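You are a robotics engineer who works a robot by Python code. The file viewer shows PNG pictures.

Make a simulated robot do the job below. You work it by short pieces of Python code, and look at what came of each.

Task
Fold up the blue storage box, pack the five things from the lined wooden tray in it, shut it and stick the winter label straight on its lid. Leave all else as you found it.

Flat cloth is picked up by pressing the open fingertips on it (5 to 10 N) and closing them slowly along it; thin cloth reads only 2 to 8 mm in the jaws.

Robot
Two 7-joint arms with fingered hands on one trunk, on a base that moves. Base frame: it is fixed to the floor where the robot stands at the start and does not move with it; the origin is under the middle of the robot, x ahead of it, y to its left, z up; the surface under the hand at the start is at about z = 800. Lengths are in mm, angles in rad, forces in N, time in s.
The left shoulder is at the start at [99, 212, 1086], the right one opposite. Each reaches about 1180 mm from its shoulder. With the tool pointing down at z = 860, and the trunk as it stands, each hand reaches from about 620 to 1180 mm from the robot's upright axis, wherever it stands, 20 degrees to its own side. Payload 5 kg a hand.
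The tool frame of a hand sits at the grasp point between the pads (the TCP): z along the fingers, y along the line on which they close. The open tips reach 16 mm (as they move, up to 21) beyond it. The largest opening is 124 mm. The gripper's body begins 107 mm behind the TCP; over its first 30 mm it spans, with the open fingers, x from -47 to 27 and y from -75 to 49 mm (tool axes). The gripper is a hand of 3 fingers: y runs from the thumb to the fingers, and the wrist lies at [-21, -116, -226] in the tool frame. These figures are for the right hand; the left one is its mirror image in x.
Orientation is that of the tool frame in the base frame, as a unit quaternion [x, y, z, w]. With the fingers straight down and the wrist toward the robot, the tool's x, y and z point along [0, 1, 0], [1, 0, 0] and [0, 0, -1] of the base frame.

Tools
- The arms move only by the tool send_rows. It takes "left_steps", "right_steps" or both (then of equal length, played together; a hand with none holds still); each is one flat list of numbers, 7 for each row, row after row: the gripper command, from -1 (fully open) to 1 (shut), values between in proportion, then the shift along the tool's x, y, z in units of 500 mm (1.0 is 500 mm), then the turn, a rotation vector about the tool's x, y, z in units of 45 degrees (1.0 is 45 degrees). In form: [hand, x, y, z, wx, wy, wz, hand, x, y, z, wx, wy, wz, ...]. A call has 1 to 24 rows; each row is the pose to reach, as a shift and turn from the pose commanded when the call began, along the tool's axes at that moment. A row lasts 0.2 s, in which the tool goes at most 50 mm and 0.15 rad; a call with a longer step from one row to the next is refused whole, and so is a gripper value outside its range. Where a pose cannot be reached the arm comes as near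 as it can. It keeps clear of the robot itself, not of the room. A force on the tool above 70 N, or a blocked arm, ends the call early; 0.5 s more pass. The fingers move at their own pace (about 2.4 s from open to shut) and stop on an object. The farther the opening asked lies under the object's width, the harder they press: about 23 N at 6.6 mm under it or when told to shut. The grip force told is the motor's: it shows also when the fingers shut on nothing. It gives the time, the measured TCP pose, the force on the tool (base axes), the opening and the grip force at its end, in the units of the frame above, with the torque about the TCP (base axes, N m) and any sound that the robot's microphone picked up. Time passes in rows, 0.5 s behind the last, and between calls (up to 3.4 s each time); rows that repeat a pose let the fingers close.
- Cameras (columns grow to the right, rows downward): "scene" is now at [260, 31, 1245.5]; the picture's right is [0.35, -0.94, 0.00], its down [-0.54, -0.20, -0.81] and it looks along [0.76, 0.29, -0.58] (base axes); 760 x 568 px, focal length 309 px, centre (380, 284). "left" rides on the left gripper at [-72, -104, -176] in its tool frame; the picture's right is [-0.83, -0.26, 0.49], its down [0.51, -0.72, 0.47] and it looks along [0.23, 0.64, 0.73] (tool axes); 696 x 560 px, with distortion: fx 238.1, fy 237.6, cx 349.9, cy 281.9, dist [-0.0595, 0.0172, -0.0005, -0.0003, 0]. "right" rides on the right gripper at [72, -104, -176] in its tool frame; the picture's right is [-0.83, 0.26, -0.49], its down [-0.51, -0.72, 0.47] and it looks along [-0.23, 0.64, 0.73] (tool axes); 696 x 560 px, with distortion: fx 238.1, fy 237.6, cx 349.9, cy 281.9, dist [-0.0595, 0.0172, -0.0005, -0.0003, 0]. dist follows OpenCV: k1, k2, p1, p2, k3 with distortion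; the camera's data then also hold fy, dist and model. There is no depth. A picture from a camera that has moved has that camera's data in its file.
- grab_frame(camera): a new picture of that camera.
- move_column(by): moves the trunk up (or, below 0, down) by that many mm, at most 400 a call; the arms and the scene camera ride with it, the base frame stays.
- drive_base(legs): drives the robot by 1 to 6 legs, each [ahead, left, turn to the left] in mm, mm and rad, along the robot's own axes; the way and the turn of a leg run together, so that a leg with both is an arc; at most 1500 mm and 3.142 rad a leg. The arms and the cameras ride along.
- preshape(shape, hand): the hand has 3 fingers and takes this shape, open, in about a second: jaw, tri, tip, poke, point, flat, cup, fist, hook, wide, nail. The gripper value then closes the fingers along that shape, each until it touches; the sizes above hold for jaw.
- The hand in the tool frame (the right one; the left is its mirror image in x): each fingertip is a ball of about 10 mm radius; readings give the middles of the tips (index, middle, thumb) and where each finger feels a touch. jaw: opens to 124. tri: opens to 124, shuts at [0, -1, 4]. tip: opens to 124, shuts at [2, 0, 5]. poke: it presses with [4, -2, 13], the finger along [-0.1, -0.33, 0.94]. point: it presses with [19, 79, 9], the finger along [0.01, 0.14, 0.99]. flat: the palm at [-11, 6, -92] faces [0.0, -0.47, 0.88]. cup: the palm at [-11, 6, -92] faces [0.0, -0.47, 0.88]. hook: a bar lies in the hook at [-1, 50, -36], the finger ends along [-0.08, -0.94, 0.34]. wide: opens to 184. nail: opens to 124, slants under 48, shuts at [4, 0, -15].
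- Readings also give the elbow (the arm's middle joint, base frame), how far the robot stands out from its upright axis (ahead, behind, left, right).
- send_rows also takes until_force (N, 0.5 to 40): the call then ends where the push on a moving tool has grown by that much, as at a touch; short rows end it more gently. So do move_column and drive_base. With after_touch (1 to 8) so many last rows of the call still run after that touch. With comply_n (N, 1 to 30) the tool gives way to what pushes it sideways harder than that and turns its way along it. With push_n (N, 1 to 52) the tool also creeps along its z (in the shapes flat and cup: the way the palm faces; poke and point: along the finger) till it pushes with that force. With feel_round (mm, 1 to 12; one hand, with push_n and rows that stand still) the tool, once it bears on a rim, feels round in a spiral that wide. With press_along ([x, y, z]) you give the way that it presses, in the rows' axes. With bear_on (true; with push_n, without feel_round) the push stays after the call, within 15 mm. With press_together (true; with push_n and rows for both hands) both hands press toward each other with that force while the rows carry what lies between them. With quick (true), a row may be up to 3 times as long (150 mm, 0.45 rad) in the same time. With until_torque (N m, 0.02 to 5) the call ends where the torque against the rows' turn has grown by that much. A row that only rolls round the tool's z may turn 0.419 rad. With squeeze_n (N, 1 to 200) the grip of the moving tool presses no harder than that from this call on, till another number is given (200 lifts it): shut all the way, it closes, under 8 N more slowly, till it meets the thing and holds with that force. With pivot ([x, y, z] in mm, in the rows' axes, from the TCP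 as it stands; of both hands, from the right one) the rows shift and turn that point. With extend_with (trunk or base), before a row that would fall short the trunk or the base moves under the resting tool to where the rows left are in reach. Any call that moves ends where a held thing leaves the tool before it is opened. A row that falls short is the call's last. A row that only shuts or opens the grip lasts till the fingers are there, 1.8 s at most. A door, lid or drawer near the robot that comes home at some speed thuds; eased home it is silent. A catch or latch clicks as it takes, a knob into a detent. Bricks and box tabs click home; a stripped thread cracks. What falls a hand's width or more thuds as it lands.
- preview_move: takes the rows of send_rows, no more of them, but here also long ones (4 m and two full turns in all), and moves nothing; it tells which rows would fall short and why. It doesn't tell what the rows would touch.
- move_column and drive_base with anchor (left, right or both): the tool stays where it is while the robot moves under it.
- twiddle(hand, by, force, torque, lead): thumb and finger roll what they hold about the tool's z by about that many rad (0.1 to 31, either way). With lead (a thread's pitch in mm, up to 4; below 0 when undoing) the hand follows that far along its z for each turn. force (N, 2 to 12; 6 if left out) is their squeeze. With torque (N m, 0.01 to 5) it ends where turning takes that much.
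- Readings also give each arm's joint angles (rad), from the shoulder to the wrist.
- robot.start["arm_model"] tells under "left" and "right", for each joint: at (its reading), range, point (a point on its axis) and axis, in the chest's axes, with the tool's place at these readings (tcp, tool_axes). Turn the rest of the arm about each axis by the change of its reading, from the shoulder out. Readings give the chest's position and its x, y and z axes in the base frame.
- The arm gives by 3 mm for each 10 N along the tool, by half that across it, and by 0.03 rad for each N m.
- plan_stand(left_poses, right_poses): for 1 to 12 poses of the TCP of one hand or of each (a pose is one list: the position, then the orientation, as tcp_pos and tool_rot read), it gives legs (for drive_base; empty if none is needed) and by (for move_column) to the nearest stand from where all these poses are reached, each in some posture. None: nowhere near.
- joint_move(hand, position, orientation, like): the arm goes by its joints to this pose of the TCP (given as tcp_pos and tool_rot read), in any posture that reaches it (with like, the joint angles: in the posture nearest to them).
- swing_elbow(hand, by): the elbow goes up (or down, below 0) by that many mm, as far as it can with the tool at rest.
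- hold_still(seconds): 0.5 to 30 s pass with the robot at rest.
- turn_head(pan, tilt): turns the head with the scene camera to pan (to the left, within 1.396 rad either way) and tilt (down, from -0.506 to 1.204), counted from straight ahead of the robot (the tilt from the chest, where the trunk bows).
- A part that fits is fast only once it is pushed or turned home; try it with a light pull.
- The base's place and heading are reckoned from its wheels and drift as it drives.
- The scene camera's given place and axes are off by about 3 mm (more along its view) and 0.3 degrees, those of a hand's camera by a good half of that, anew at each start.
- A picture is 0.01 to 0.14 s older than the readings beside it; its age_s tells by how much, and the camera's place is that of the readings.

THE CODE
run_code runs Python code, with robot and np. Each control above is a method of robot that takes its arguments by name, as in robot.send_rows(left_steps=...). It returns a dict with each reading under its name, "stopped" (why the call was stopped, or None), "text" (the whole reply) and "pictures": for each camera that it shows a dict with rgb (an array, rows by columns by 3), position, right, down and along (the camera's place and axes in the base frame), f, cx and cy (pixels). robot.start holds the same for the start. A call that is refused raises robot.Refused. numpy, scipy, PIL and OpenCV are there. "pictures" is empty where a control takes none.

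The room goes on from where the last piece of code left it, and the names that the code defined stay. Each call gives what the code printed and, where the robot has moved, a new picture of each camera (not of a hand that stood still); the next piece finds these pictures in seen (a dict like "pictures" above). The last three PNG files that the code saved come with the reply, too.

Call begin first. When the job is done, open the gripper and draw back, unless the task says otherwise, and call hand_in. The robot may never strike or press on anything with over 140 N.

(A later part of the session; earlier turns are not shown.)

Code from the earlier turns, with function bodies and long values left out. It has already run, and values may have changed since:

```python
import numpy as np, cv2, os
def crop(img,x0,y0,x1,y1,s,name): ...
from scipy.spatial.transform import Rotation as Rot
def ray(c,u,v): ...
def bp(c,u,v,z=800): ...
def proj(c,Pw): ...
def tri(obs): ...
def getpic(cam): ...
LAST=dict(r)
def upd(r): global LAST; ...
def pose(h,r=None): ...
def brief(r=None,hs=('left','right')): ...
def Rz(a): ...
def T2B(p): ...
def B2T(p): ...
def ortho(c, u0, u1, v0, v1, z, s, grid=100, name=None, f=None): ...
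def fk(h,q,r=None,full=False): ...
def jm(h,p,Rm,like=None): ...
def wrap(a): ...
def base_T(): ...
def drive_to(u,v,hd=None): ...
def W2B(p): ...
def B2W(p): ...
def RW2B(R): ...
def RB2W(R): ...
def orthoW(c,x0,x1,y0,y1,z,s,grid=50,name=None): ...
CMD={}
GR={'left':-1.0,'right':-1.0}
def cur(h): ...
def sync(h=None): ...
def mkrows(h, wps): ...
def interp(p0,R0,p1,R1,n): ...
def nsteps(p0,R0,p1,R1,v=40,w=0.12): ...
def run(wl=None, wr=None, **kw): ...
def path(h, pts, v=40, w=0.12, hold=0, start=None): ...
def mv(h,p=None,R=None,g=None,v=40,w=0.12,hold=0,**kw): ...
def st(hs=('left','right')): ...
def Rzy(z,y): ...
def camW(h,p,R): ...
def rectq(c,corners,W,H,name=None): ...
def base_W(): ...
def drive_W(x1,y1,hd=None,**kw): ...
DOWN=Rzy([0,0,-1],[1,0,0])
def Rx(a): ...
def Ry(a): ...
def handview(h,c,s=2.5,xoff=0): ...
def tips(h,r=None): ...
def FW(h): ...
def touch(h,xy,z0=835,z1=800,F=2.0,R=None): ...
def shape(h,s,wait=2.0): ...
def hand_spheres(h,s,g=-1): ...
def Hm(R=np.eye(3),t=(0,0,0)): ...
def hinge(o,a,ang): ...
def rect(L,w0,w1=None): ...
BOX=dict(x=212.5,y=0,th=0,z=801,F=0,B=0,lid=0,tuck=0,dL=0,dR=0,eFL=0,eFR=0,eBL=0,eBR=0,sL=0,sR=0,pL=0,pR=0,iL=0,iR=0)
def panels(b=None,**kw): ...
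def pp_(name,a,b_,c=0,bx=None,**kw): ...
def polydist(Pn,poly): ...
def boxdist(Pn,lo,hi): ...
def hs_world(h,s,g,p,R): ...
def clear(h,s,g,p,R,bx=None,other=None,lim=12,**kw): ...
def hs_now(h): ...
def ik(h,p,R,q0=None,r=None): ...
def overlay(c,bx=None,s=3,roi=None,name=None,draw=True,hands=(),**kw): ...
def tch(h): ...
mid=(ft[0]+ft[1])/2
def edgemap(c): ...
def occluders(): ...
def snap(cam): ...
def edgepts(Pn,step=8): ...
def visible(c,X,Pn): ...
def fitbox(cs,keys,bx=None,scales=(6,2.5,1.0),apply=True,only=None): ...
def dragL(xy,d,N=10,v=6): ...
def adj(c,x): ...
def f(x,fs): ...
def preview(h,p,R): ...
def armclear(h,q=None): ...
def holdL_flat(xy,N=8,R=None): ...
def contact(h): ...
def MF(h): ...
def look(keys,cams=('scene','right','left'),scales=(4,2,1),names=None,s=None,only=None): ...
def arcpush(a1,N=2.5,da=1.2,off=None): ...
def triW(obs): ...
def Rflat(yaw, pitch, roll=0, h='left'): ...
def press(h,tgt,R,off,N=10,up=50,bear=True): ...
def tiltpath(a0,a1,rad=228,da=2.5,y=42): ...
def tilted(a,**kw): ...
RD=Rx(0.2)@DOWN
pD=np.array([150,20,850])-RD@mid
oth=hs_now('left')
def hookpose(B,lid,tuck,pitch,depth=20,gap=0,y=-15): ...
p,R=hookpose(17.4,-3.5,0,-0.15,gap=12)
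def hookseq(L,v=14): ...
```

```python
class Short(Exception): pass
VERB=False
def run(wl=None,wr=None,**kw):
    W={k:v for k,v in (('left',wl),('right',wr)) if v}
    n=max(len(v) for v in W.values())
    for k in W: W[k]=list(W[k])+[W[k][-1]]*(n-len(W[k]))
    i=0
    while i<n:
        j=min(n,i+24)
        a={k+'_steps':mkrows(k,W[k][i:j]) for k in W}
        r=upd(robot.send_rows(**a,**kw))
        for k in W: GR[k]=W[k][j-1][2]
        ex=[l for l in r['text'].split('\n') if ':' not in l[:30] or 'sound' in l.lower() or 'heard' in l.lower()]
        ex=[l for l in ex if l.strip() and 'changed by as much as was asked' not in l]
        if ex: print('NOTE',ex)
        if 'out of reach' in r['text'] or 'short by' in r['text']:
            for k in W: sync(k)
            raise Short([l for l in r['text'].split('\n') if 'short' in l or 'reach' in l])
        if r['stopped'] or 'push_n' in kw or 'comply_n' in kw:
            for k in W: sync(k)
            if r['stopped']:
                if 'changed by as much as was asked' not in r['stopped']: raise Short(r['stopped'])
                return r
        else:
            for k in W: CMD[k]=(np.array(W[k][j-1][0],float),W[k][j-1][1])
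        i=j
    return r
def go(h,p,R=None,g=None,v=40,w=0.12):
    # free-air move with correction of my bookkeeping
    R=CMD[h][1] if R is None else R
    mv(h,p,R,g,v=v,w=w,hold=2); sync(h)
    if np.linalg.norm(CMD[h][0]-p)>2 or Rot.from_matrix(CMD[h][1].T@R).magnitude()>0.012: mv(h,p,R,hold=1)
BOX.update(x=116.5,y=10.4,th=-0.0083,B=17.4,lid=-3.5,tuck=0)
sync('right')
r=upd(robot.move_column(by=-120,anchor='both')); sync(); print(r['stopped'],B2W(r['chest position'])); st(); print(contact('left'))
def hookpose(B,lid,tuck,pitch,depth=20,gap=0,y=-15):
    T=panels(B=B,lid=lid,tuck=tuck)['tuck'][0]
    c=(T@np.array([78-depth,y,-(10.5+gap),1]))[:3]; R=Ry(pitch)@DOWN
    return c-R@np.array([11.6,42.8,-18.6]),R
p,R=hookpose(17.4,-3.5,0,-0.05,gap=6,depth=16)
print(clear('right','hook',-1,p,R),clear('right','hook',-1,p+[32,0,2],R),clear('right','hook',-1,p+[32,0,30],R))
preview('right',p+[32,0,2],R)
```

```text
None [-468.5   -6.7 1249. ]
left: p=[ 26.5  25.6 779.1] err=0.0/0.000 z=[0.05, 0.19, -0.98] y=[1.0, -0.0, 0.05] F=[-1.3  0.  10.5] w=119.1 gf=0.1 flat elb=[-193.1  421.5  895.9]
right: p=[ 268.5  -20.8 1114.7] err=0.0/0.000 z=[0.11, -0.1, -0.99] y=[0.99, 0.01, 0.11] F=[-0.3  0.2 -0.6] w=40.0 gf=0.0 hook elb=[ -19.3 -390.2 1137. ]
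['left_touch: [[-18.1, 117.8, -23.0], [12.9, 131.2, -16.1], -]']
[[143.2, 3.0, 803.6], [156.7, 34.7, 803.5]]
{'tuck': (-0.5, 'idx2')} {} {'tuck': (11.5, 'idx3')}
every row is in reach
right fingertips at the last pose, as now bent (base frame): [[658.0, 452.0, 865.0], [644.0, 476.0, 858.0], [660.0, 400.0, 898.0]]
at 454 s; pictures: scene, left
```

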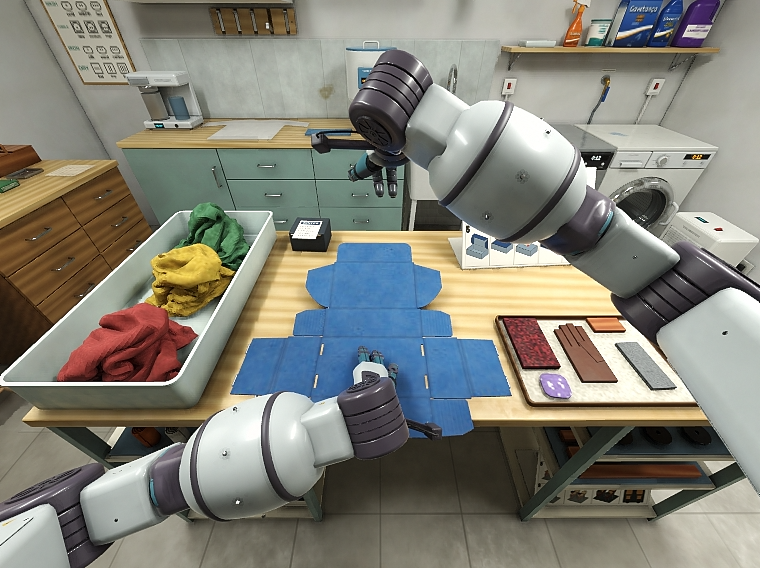

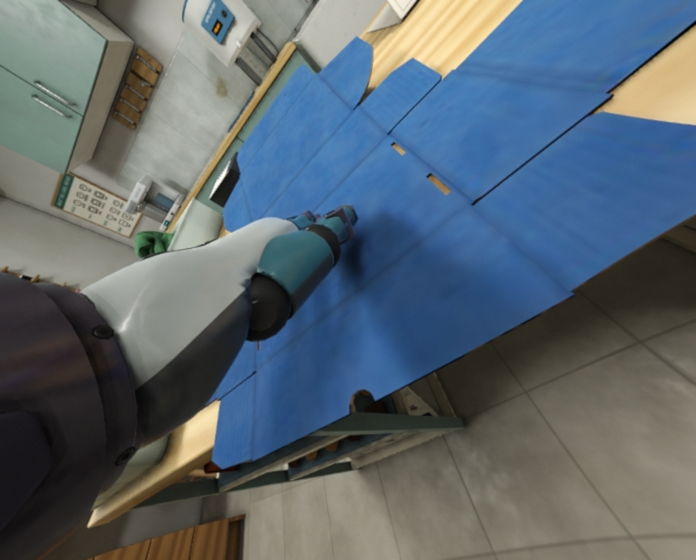

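```python
mv('left',hold=4,push_n=13,press_along=[float(x) for x in CMD['left'][1].T@[0,0,-1]],bear_on=True)
go('right',p+[32,0,70],R); go('right',p+[32,0,0],R,v=12); print(tips('right'),contact('right'))
mv('right',p+[0,0,-2],R,v=8,hold=1); print(tips('right'),contact('right'))
hookseq([(17.4,-3.5,0,-0.03),(22,2,1,0),(27,8,2,0.03)])
if tch('right'):
    hookseq([(33,13,4,0.05),(40,17,5,0.05)])
    BOX.update(B=40,lid=17,tuck=5)
cs=look(['B','lid','tuck'],cams=('scene','left'),scales=(4,2,1.2))
```

```text
NOTE ["left joints allow a turn about the tool's z of: [4.712, -0.175]"]
NOTE ["right joints allow a turn about the tool's z of: [1.047, -1.047]"]
NOTE ["right joints allow a turn about the tool's z of: [1.047, -1.222]"]
NOTE ["right joints allow a turn about the tool's z of: [1.047, -1.047]"]
NOTE ["right joints allow a turn about the tool's z of: [1.047, -1.047]"]
[[532.4  -8.7 863.7]
 [537.  -35.3 857.7]
 [546.8  42.  896.5]] None
NOTE ["right joints allow a turn about the tool's z of: [1.222, -1.396]"]
[[499.4  -9.8 864. ]
 [505.1 -37.3 856.1]
 [515.4  39.9 896.6]] [[513.1, -8.7, 882.8], [511.9, 40.1, 887.1]]
NOTE ["right joints allow a turn about the tool's z of: [1.571, -1.745]"]
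(27, 8, 2, 0.03) [-0.2 -0.2 -0.2] [[451.4, -8.6, 966.8]] [-0.7 -1.4 14.7] [[143.1, 2.4, 805.2], [157.2, 34.9, 805.3]]
NOTE ["right joints allow a turn about the tool's z of: [2.094, -2.443]"]
(40, 17, 5, 0.05) [ 0.2 -0.2 -1.1] [[379.1, -8.2, 1041.1]] [-0.  -0.4 14. ] [[144.6, 4.0, 804.1], [156.9, 35.1, 804.7]]
{'B': 40.8, 'lid': 16.3, 'tuck': 0.9} cost 0.42
at 468 s; pictures: scene, right, a.png, b.png
```

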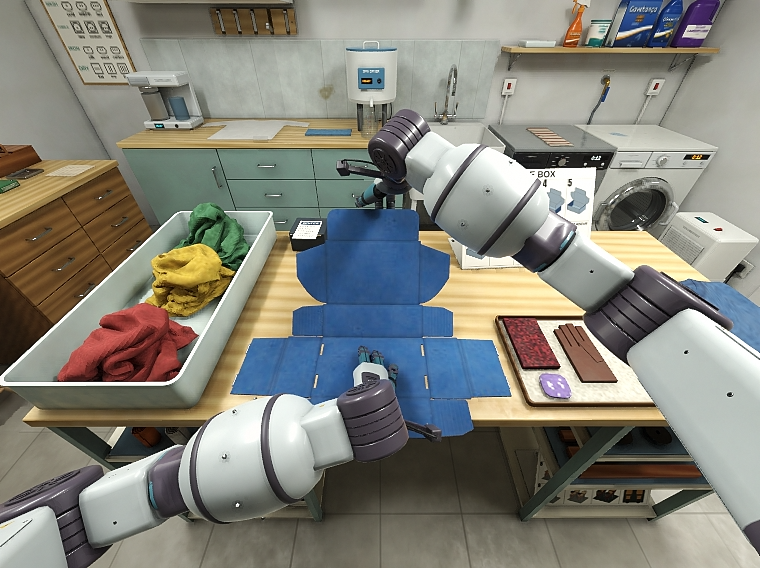

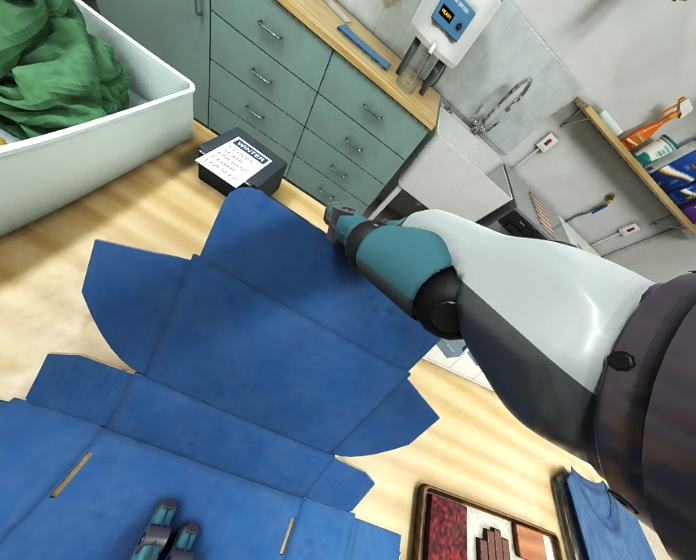

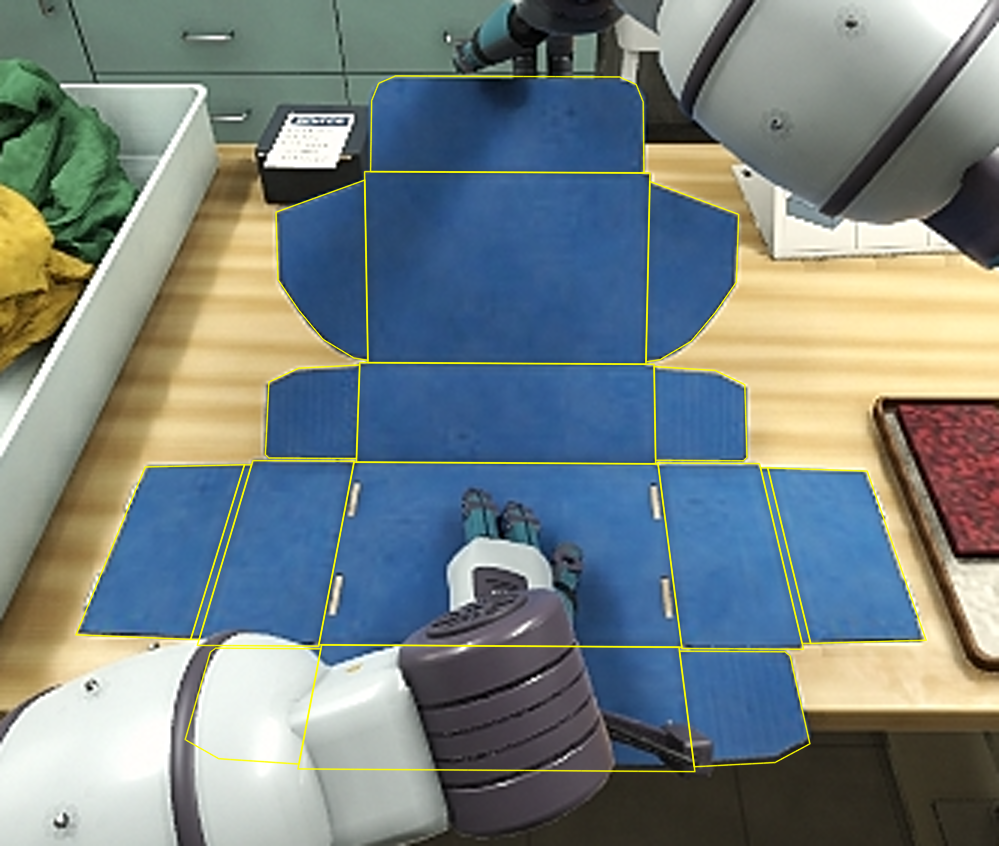

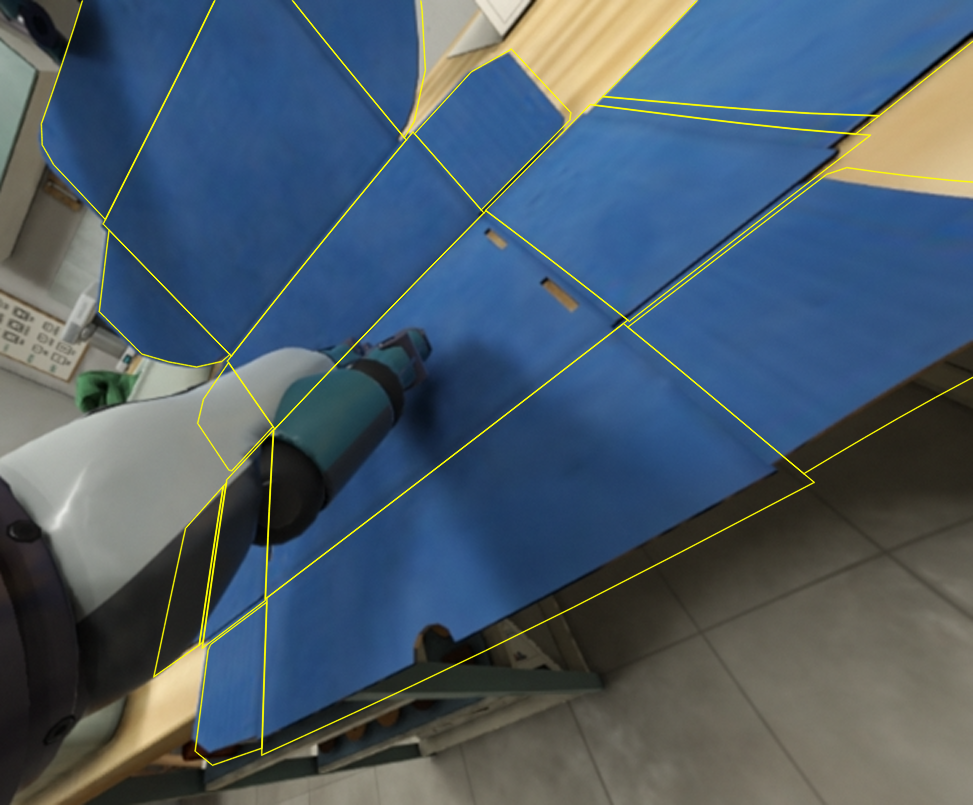

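```python
def run(wl=None,wr=None,**kw):
    W={k:v for k,v in (('left',wl),('right',wr)) if v}
    n=max(len(v) for v in W.values())
    for k in W: W[k]=list(W[k])+[W[k][-1]]*(n-len(W[k]))
    i=0
    while i<n:
        j=min(n,i+24)
        a={k+'_steps':mkrows(k,W[k][i:j]) for k in W}
        r=upd(robot.send_rows(**a,**kw))
        for k in W: GR[k]=W[k][j-1][2]
        ex=[l for l in r['text'].split('\n') if ':' not in l[:30] or 'sound' in l.lower() or 'heard' in l.lower()]
        ex=[l for l in ex if l.strip() and 'changed by as much as was asked' not in l and 'joints allow a turn' not in l]
        if ex: print('NOTE',ex)
        if 'out of reach' in r['text'] or 'short by' in r['text']:
            for k in W: sync(k)
            raise Short([l for l in r['text'].split('\n') if 'short' in l or 'reach' in l])
        if r['stopped'] or 'push_n' in kw or 'comply_n' in kw:
            for k in W: sync(k)
            if r['stopped']:
                if 'changed by as much as was asked' not in r['stopped']: raise Short(r['stopped'])
                return r
        else:
            for k in W: CMD[k]=(np.array(W[k][j-1][0],float),W[k][j-1][1])
        i=j
    return r
hookseq([(b,17,3,0.05-(b-40)*0.004) for b in range(45,76,5)])
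r=upd(robot.move_column(by=120,anchor='both')); sync(); print(r['stopped'],B2W(r['chest position']))
mv('left',hold=4,push_n=13,press_along=[float(x) for x in CMD['left'][1].T@[0,0,-1]],bear_on=True)
print(contact('right'),contact('left'))
BOX.update(B=73,lid=20,tuck=3)
cs=look(['x','B','lid','tuck'],cams=('scene','left'),scales=(4,2,1.2))
```

```text
(75, 17, 3, -0.09000000000000001) [0.5 0.3 0.2] [[210.4, -5.5, 1102.2]] [ 0.7  0.4 12.9] [[142.8, 2.6, 803.9], [157.6, 35.1, 803.9]]
None [-530.5   -5.3 1373.4]
[[210.2, -3.3, 1100.3]] [[145.4, 1.9, 803.6], [158.6, 34.6, 802.6]]
{'x': 118.6, 'B': 84.8, 'lid': 6.2, 'tuck': 8.3} cost 0.44
at 476 s; pictures: scene, right, a.png, b.png
```

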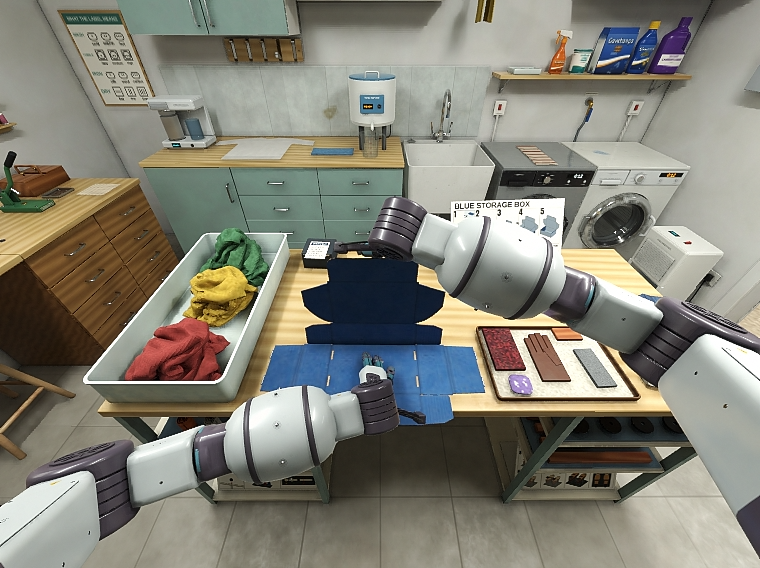

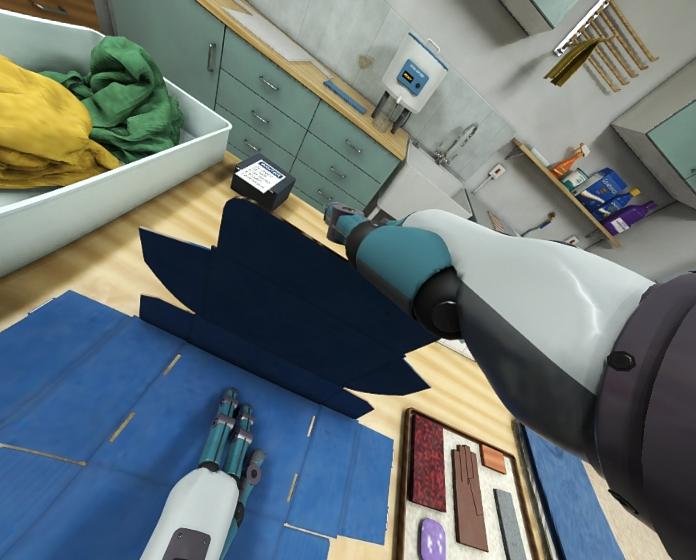

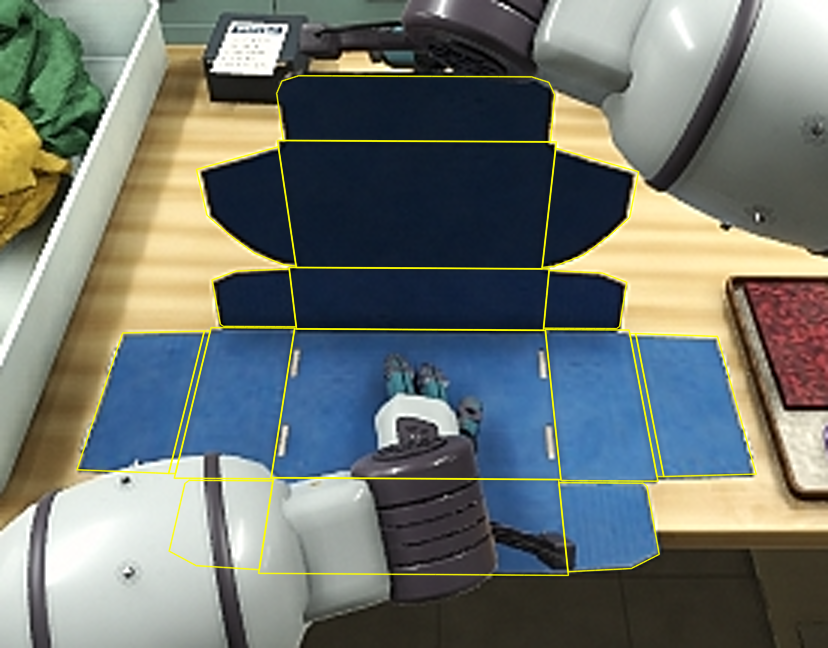

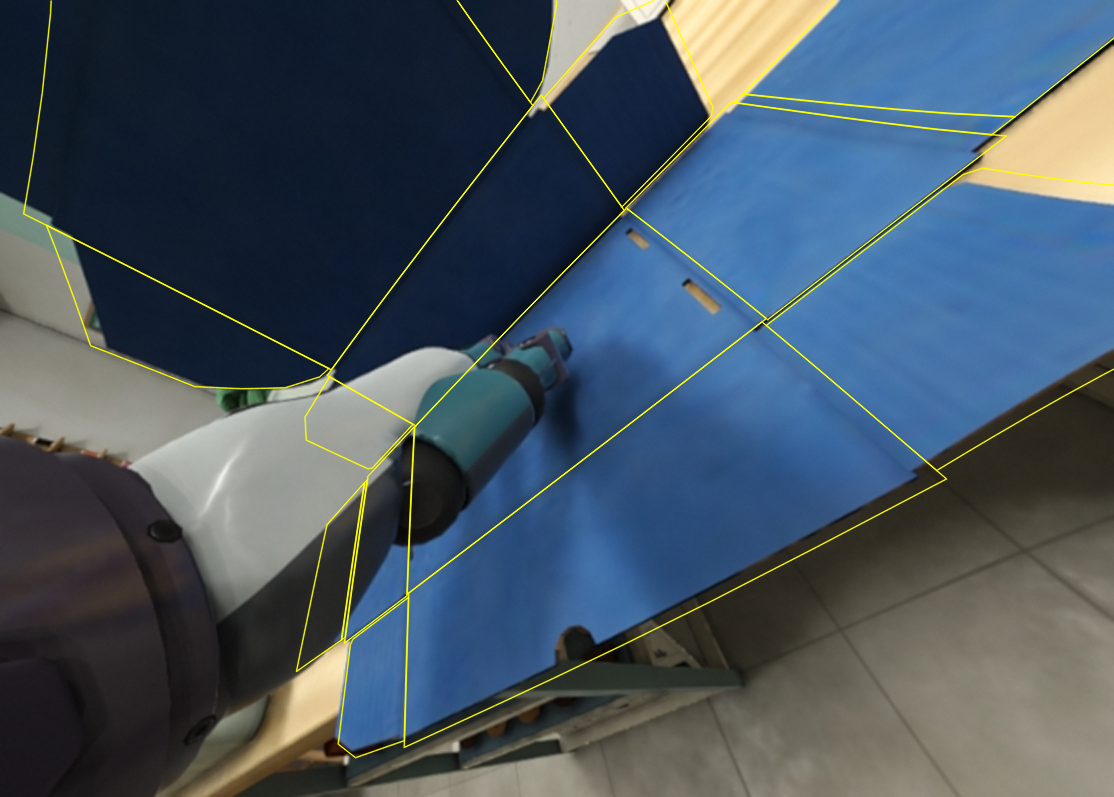

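```python
BOX.update(x=117)
hookseq([(b,9,3,-0.09-(b-83)*0.005) for b in range(87,116,4)])
BOX.update(B=115,lid=9,tuck=3)
cs=look(['B','lid','tuck'],cams=('scene','left'),scales=(4,2,1.2))
upd(robot.hold_still(seconds=3)); print(MF('right'))
for b in (108,102,96,90,84,78):
    hookseq([(b,6,2,-0.09-(b-83)*0.005)])
    if not tch('right'): break
BOX.update(B=b+5,lid=3,tuck=1)
cs={k:snap(k) for k in('scene','right')}; fitbox(list(cs.values()),['B','lid','tuck'],scales=(4,2,1.2)); overlay(cs['right'],s=1.6,name='c.png');
```

```text
(115, 9, 3, -0.25) [0.3 0.2 0.8] [[41.1, 1.5, 1057.8]] [-0.6 -0.4 12.3] [[144.2, 2.8, 802.9], [158.6, 34.8, 804.1]]
{'B': 117.6, 'lid': 29.4, 'tuck': -4.8} cost 0.59
[ 0.5 -0.2  0.2]
(108, 6, 2, -0.215) [ 0.3 -0.1 -0.2] [[81.4, -3.3, 1086.4]] [-2.2  0.1 11.7] [[143.9, 2.6, 803.7], [156.4, 33.5, 802.3]]
(102, 6, 2, -0.185) [1.1 0.  0.3] None [ 1.5 -1.7 13.9] [[146.6, 1.9, 802.6], [158.0, 33.1, 802.8]]
{'B': 104.5, 'lid': 3.1, 'tuck': 3.6} cost 0.33
at 486 s; pictures: scene, right, left, a.png, b.png, c.png
```

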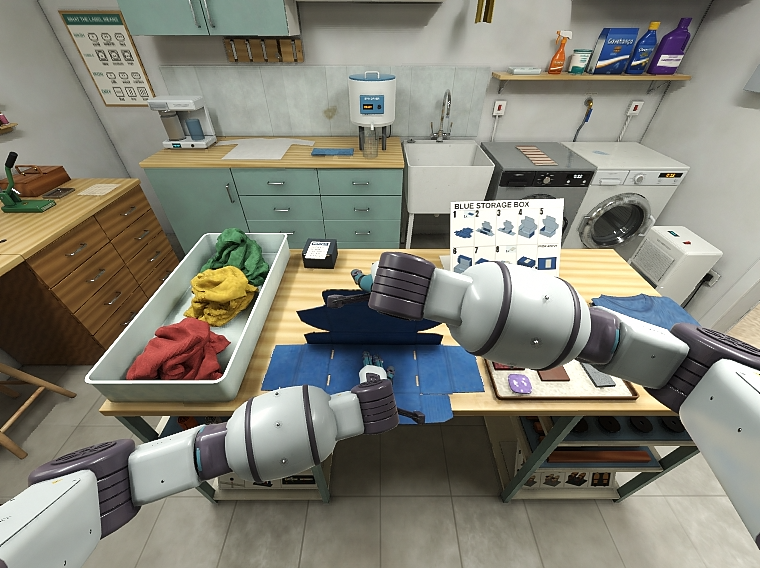

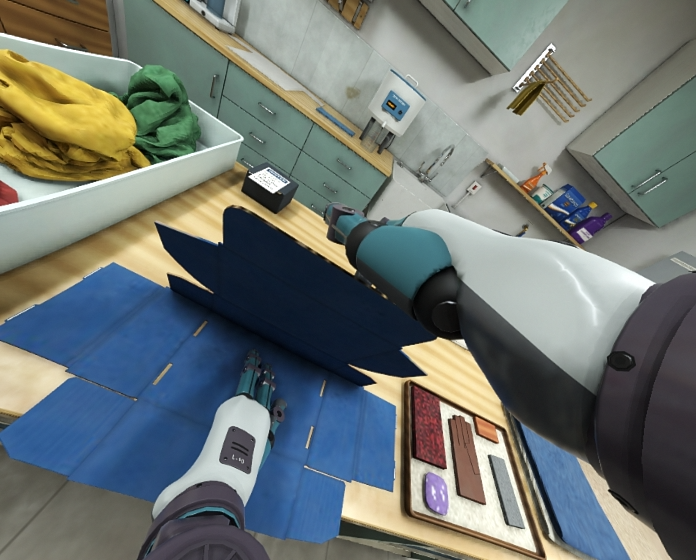

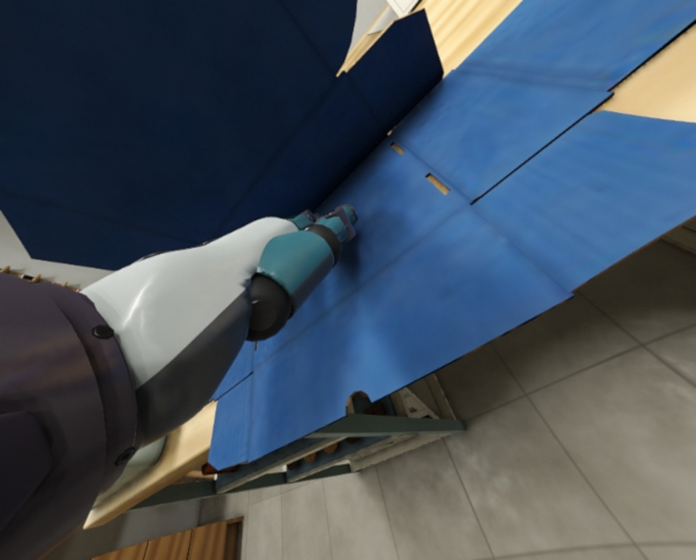

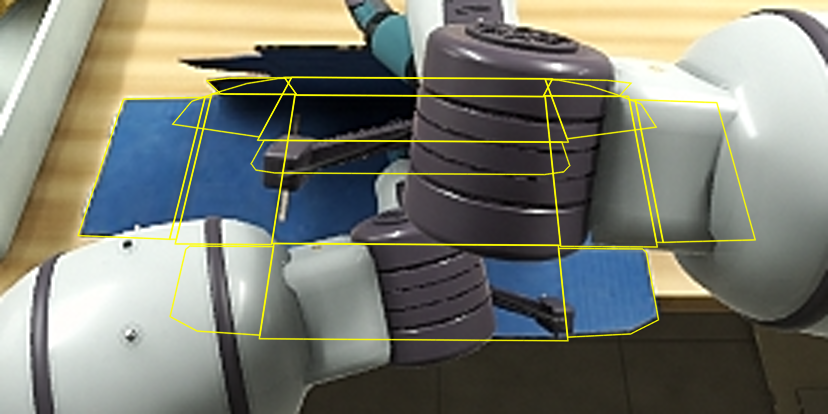

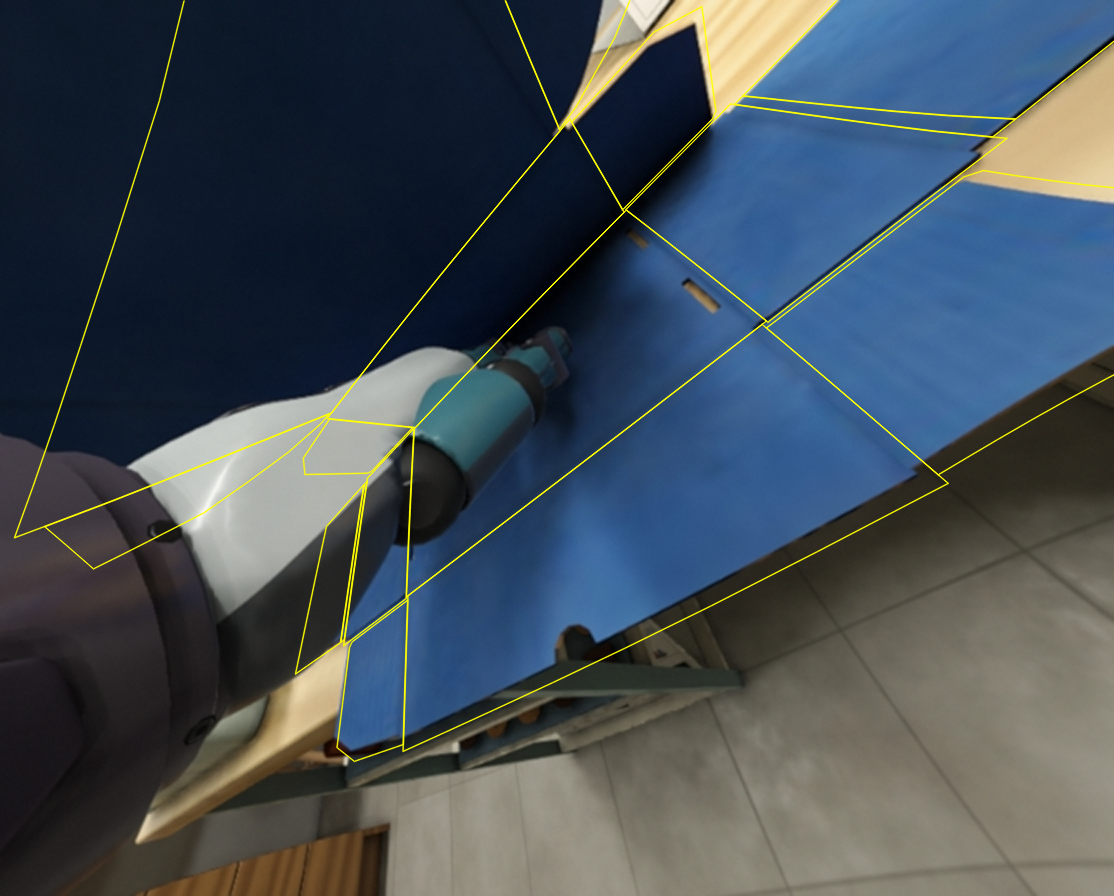

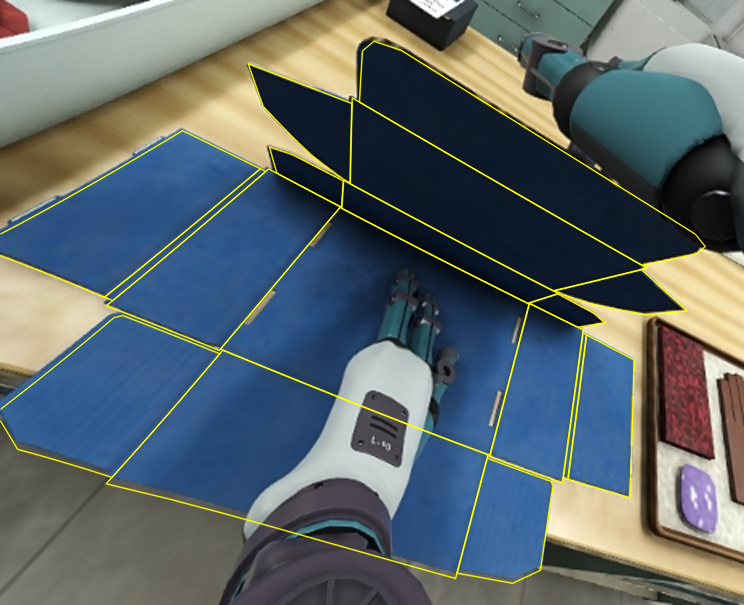

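```python
p,R=CMD['right']
mv('right',p+[15,0,0],v=10); mv('right',p+[20,0,60],v=20)
Rb=Ry(-0.3)@DOWN
KN=np.array([-14,76,-34.])   # back of the middle finger
def lidpt(B,lid,s=45,c=12,y=-15): 
    T=panels(B=B,lid=lid,tuck=0)['tuck'][0]; return (T@np.array([s,y,c,1]))[:3]
p0=lidpt(104,4,c=35)-Rb@KN
print(clear('right','hook',-1,p0,Rb,other=hs_now('left'),lim=25))
go('right',p0+[0,0,90],Rb); go('right',p0,Rb,v=20)
for B,l in ((100,0),(94,-4),(88,-7),(82,-8)):
    mv('right',lidpt(B,l)-Rb@KN,Rb,v=10,hold=2); print(B,MF('right'),contact('right'))
BOX.update(B=82,lid=-8,tuck=-2)
cs={k:snap(k) for k in('scene','right')}; fitbox(list(cs.values()),['B','lid','tuck'],scales=(4,2,1.2))
mv('right',lidpt(98,0)-Rb@KN,Rb,v=10,hold=4); print(contact('right'))
BOX.update(B=92,lid=0,tuck=0)
cs=look(['x','y','th','B','lid','tuck'],cams=('scene','right'),scales=(4,2,1.2))
```

```text
{'tuck': (12.5, 'mid1')}
100 [ 0.1 -0.2  0.3] None
94 [-0.1 -0.2  0.1] None
88 [-0.2  0.1  0.1] None
82 [-0.  -0.3  0.1] None
{'B': 79.5, 'lid': -4.7, 'tuck': 17.0} cost 0.28
None
{'x': 116.5, 'y': 9.8, 'th': -0.0095, 'B': 78.6, 'lid': -3.5, 'tuck': 15.2} cost 0.27
at 502 s; pictures: scene, right, left, a.png, b.png
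```

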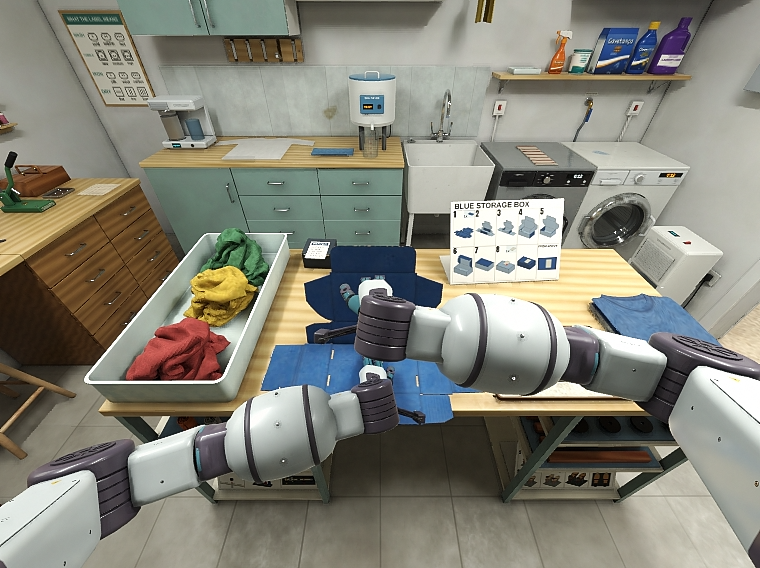

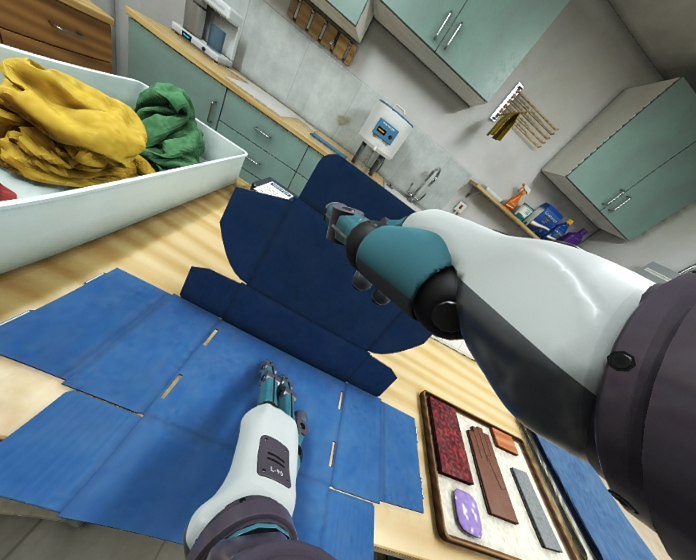

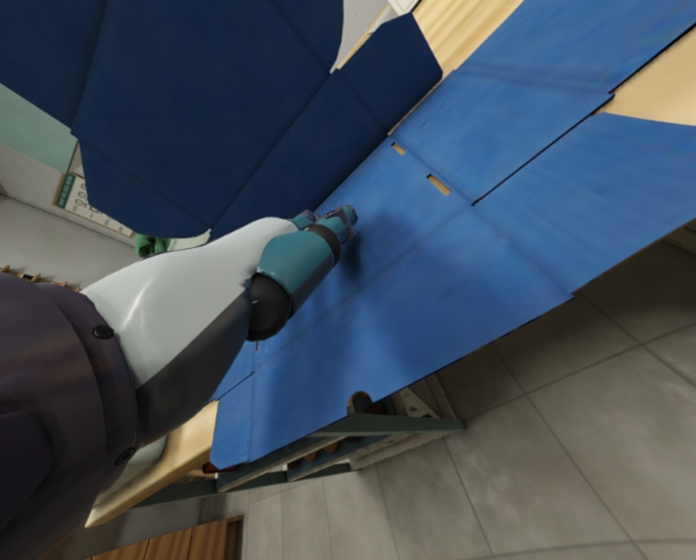

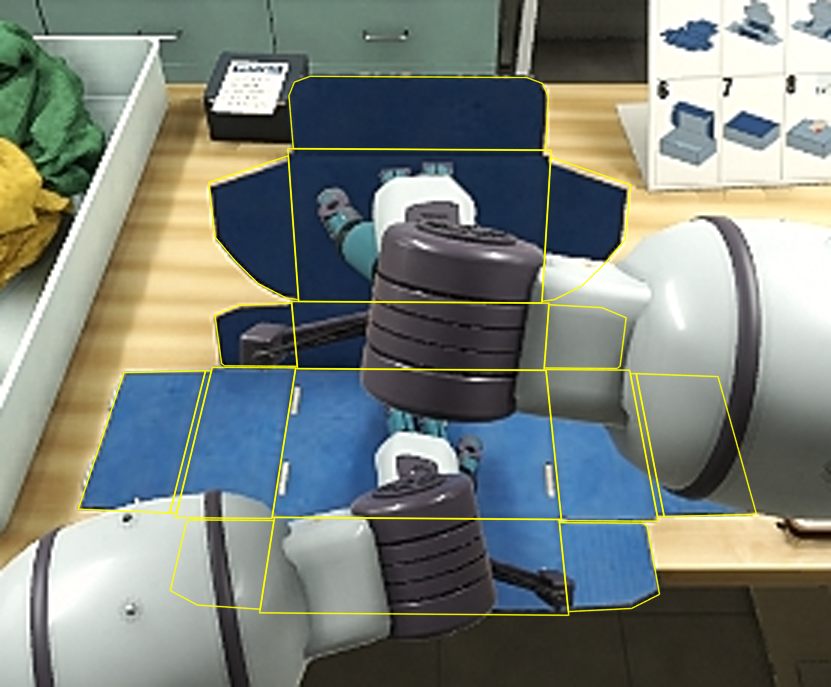

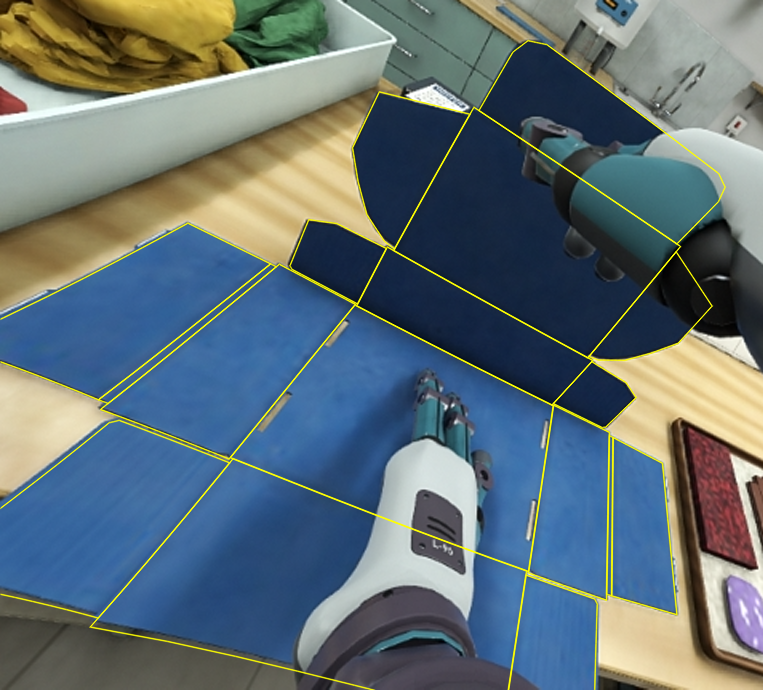

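```python
mv('right',[60,-230,1100],Ry(-0.1)@DOWN)
for k in range(3):
    cs={k:snap(k) for k in('scene','right')}; print(LAST['time_s'],end=' '); fitbox(list(cs.values()),['B','lid','tuck'],scales=(3,1.2))
    upd(robot.hold_still(seconds=12))
cs=look(['B','lid','tuck'],cams=('scene','right'),scales=(3,1.2))
```

```text
504.1 {'B': 77.7, 'lid': -0.5, 'tuck': 7.2} cost 0.31
516.1 {'B': 78.3, 'lid': -0.9, 'tuck': 6.3} cost 0.28
528.1 {'B': 78.2, 'lid': -0.9, 'tuck': 6.6} cost 0.28
{'B': 78.4, 'lid': -1.1, 'tuck': 6.5} cost 0.29
at 540 s; pictures: scene, right, a.png, b.png
```

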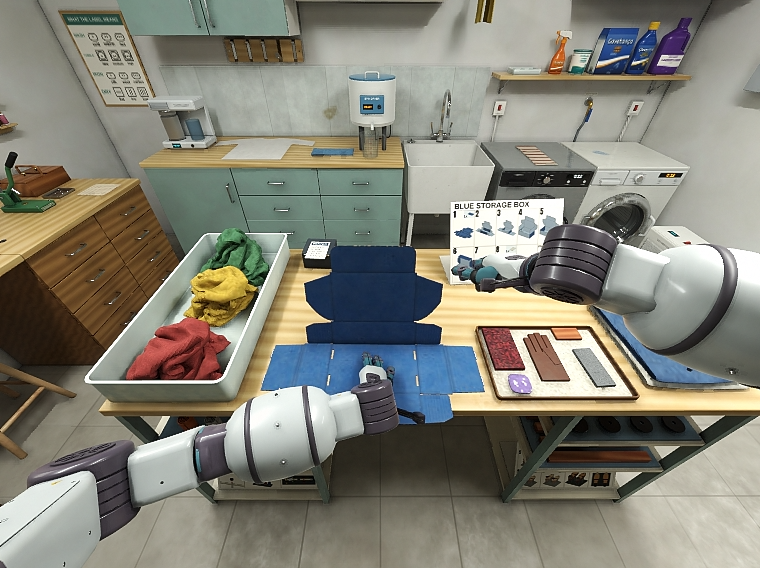

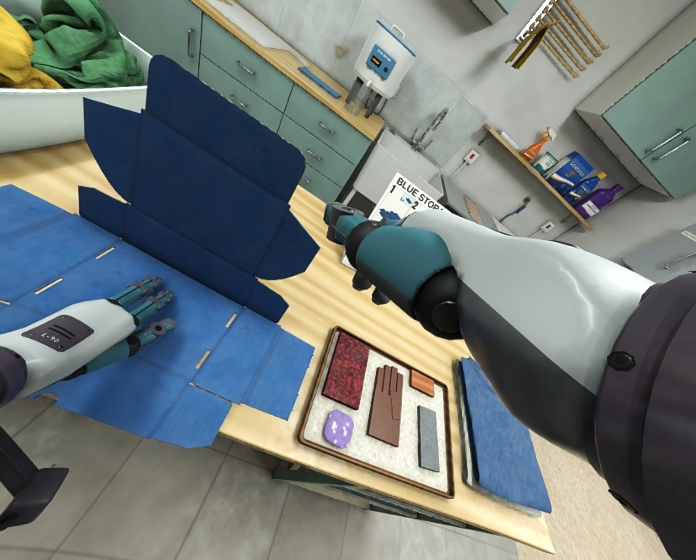

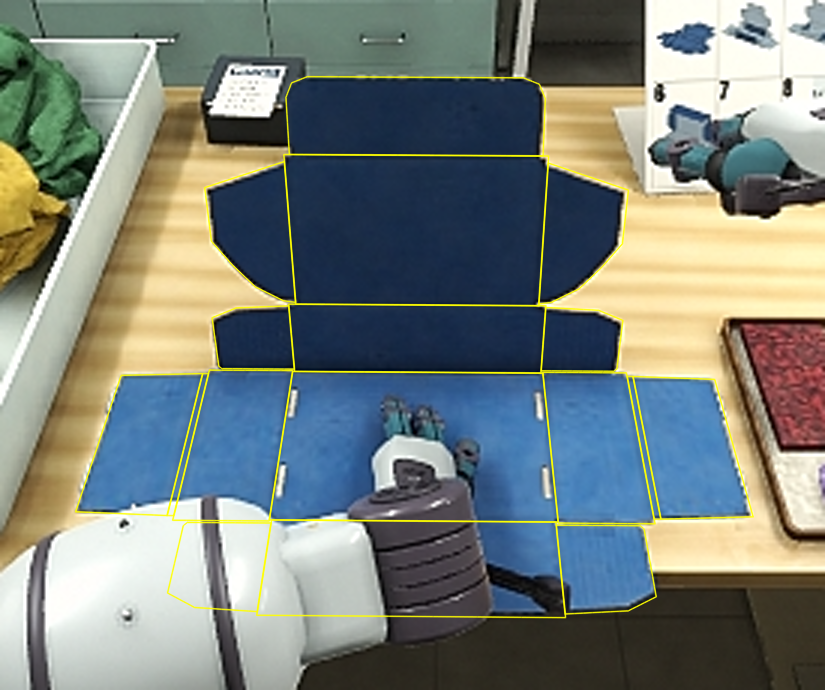

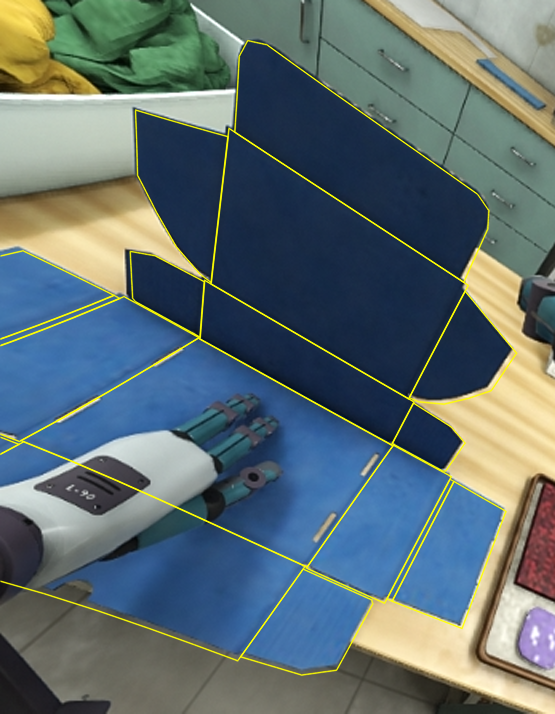

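```python
mv('left',CMD['left'][0]+[0,0,25],v=12); sync('left')
RD3=Rflat(-0.15,0.40,0.12)
ftl=np.array(LAST['left_fingertips']); print(ftl@RD3.T)
pL=np.array([118,15,811])-RD3@mid
print(clear('left','flat',-1,pL,RD3,lim=20,B=136,lid=10,tuck=3))
q,e,el,wr=ik('left',pL,RD3); print(e,el,wr)
for B,pit in ((78,-0.1),(100,-0.15),(120,-0.2),(136,-0.25)):
    p,R=hookpose(B,10,3,pit,y=-25); q,e,el,wr=ik('right',p,R)
    print(B,p,round(e,1),el,wr,clear('right','hook',-1,p,R,other=hs_world('left','flat',-1,pL,RD3),lim=15,B=B,lid=10,tuck=3))
```

```text
[[ 98.1 -43.9  61.6]
 [117.5 -14.7  63. ]
 [ 36.5 -67.1  69.6]]
{'base': (-3.1, 'idx3'), 'F': (9.0, 'th3'), 'table': (-0.4, 'idx3')}
0.005674241817027297 [-302.5  486.1 1040. ] [-163.1   79.7  931.7]
78 [ 191.1  -27.9 1080.5] 0.0 [-118.7 -452.1 1226.2] [  53.3  -49.3 1293.3] {'tuck': (-1.6, 'idx3')}
100 [  76.7  -26.8 1068.7] 0.0 [-147.  -478.4 1199.8] [ -71.5  -48.2 1274.3] {'tuck': (-1.1, 'idx3')}
120 [ -17.   -25.9 1020.7] 0.0 [-181.3 -484.7 1148. ] [-175.3  -47.4 1218.7] {'tuck': (-0.7, 'idx3')}
136 [-76.6 -25.3 960.2] 0.0 [-225.6 -485.9 1094.8] [-244.7  -46.8 1150. ] {'tuck': (-2.2, 'mid3')}
at 542 s; pictures: scene, left
```

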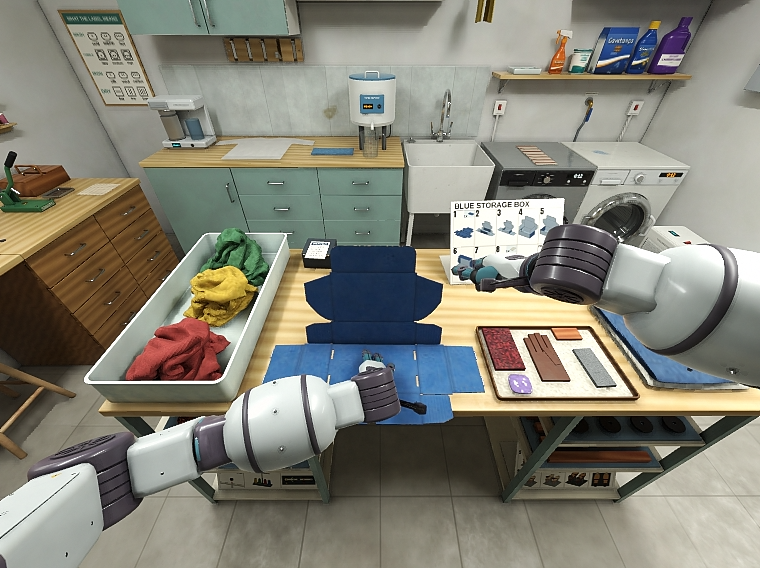

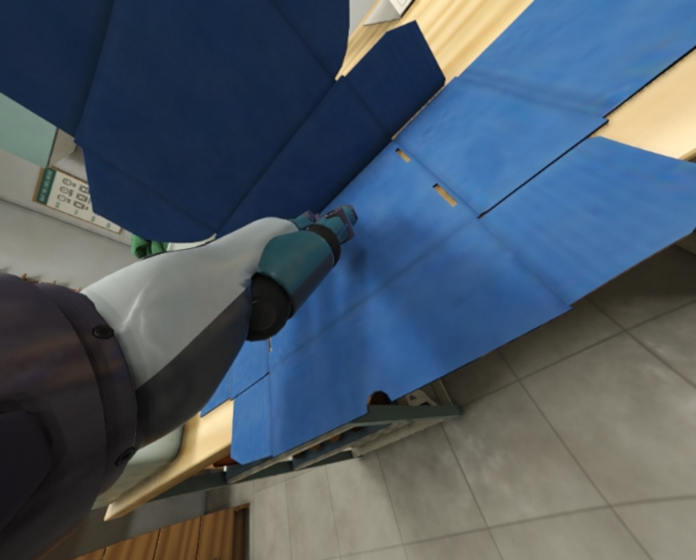

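```python
def press(h,tgt,R,off,N=10,up=40,bear=True):
    p=np.array(tgt,float)-R@off
    go(h,p+[0,0,up],R); mv(h,p+[0,0,12],R,v=14,hold=2)
    mv(h,p-[0,0,8],R,v=2,until_force=2.5)
    mv(h,hold=6,push_n=N,press_along=[float(x) for x in R.T@[0,0,-1]],bear_on=bear); print(h,FW(h),contact(h),armclear(h))
press('left',[118,15,811],RD3,mid,N=11,up=25)
p,R=hookpose(78,-1,4,-0.1,gap=10,y=-25)
go('right',[100,-100,1190],R); go('right',p+[0,0,70],R); mv('right',p,R,v=15)
hookseq([(b,min(9,(b-78)*0.35),3,-0.1-(b-78)*0.0026,20,0,-25) for b in range(80,121,5)])
hookseq([(b,9,3,-0.1-(b-78)*0.0026,20,0,-25) for b in (125,130,134)])
BOX.update(B=134,lid=9,tuck=3)
cs=look(['B','lid','tuck'],cams=('right','left'),scales=(3,1.2))
upd(robot.hold_still(seconds=2)); print(MF('right'))
hookseq([(b,max(0,(b-90)*0.2),1,-0.1-(b-78)*0.0026,20,0,-25) for b in range(130,76,-5)],v=18)
mv('right',CMD['right'][0]+[8,0,70],v=20)
go('right',[100,-100,1190]); go('right',[60,-230,1100],Ry(-0.1)@DOWN)
BOX.update(B=90,lid=0,tuck=3)
cs={k:snap(k) for k in('scene','right')}; fitbox(list(cs.values()),['x','y','th','B','lid','tuck'],scales=(4,2,1.2)); overlay(cs['right'],s=1.6,name='c.png');
```

```text
left [-0.1  1.4  8.1] [[107.3, 0.1, 802.7], [125.2, 28.2, 802.9]] {}
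(120, 9, 3, -0.2092, 20, 0, -25) [0.5 0.1 0.2] [[19.0, -10.2, 1038.4]] [ 2.   1.6 11.6] [[106.7, -0.7, 803.0], [126.2, 26.5, 802.3]]
(134, 9, 3, -0.2456, 20, 0, -25) [ 0.2 -0.1  0.2] [[-31.7, -37.9, 983.5]] [ 0.1  1.5 12.2] [[107.2, -0.2, 804.0], [125.7, 28.7, 802.0]]
{'B': 138.3, 'lid': 5.5, 'tuck': 7.3} cost 0.37
[0.5 0.2 0.5]
(80, 0, 1, -0.1052, 20, 0, -25) [ 0.2 -0.1  0.3] None [ 0.2  0.9 11. ] [[107.1, -1.2, 802.9], [126.1, 27.3, 802.8]]
{'x': 120.2, 'y': 13.0, 'th': -0.0068, 'B': 110.3, 'lid': -0.0, 'tuck': 1.7} cost 0.27
at 579 s; pictures: scene, right, left, a.png, b.png, c.png
```

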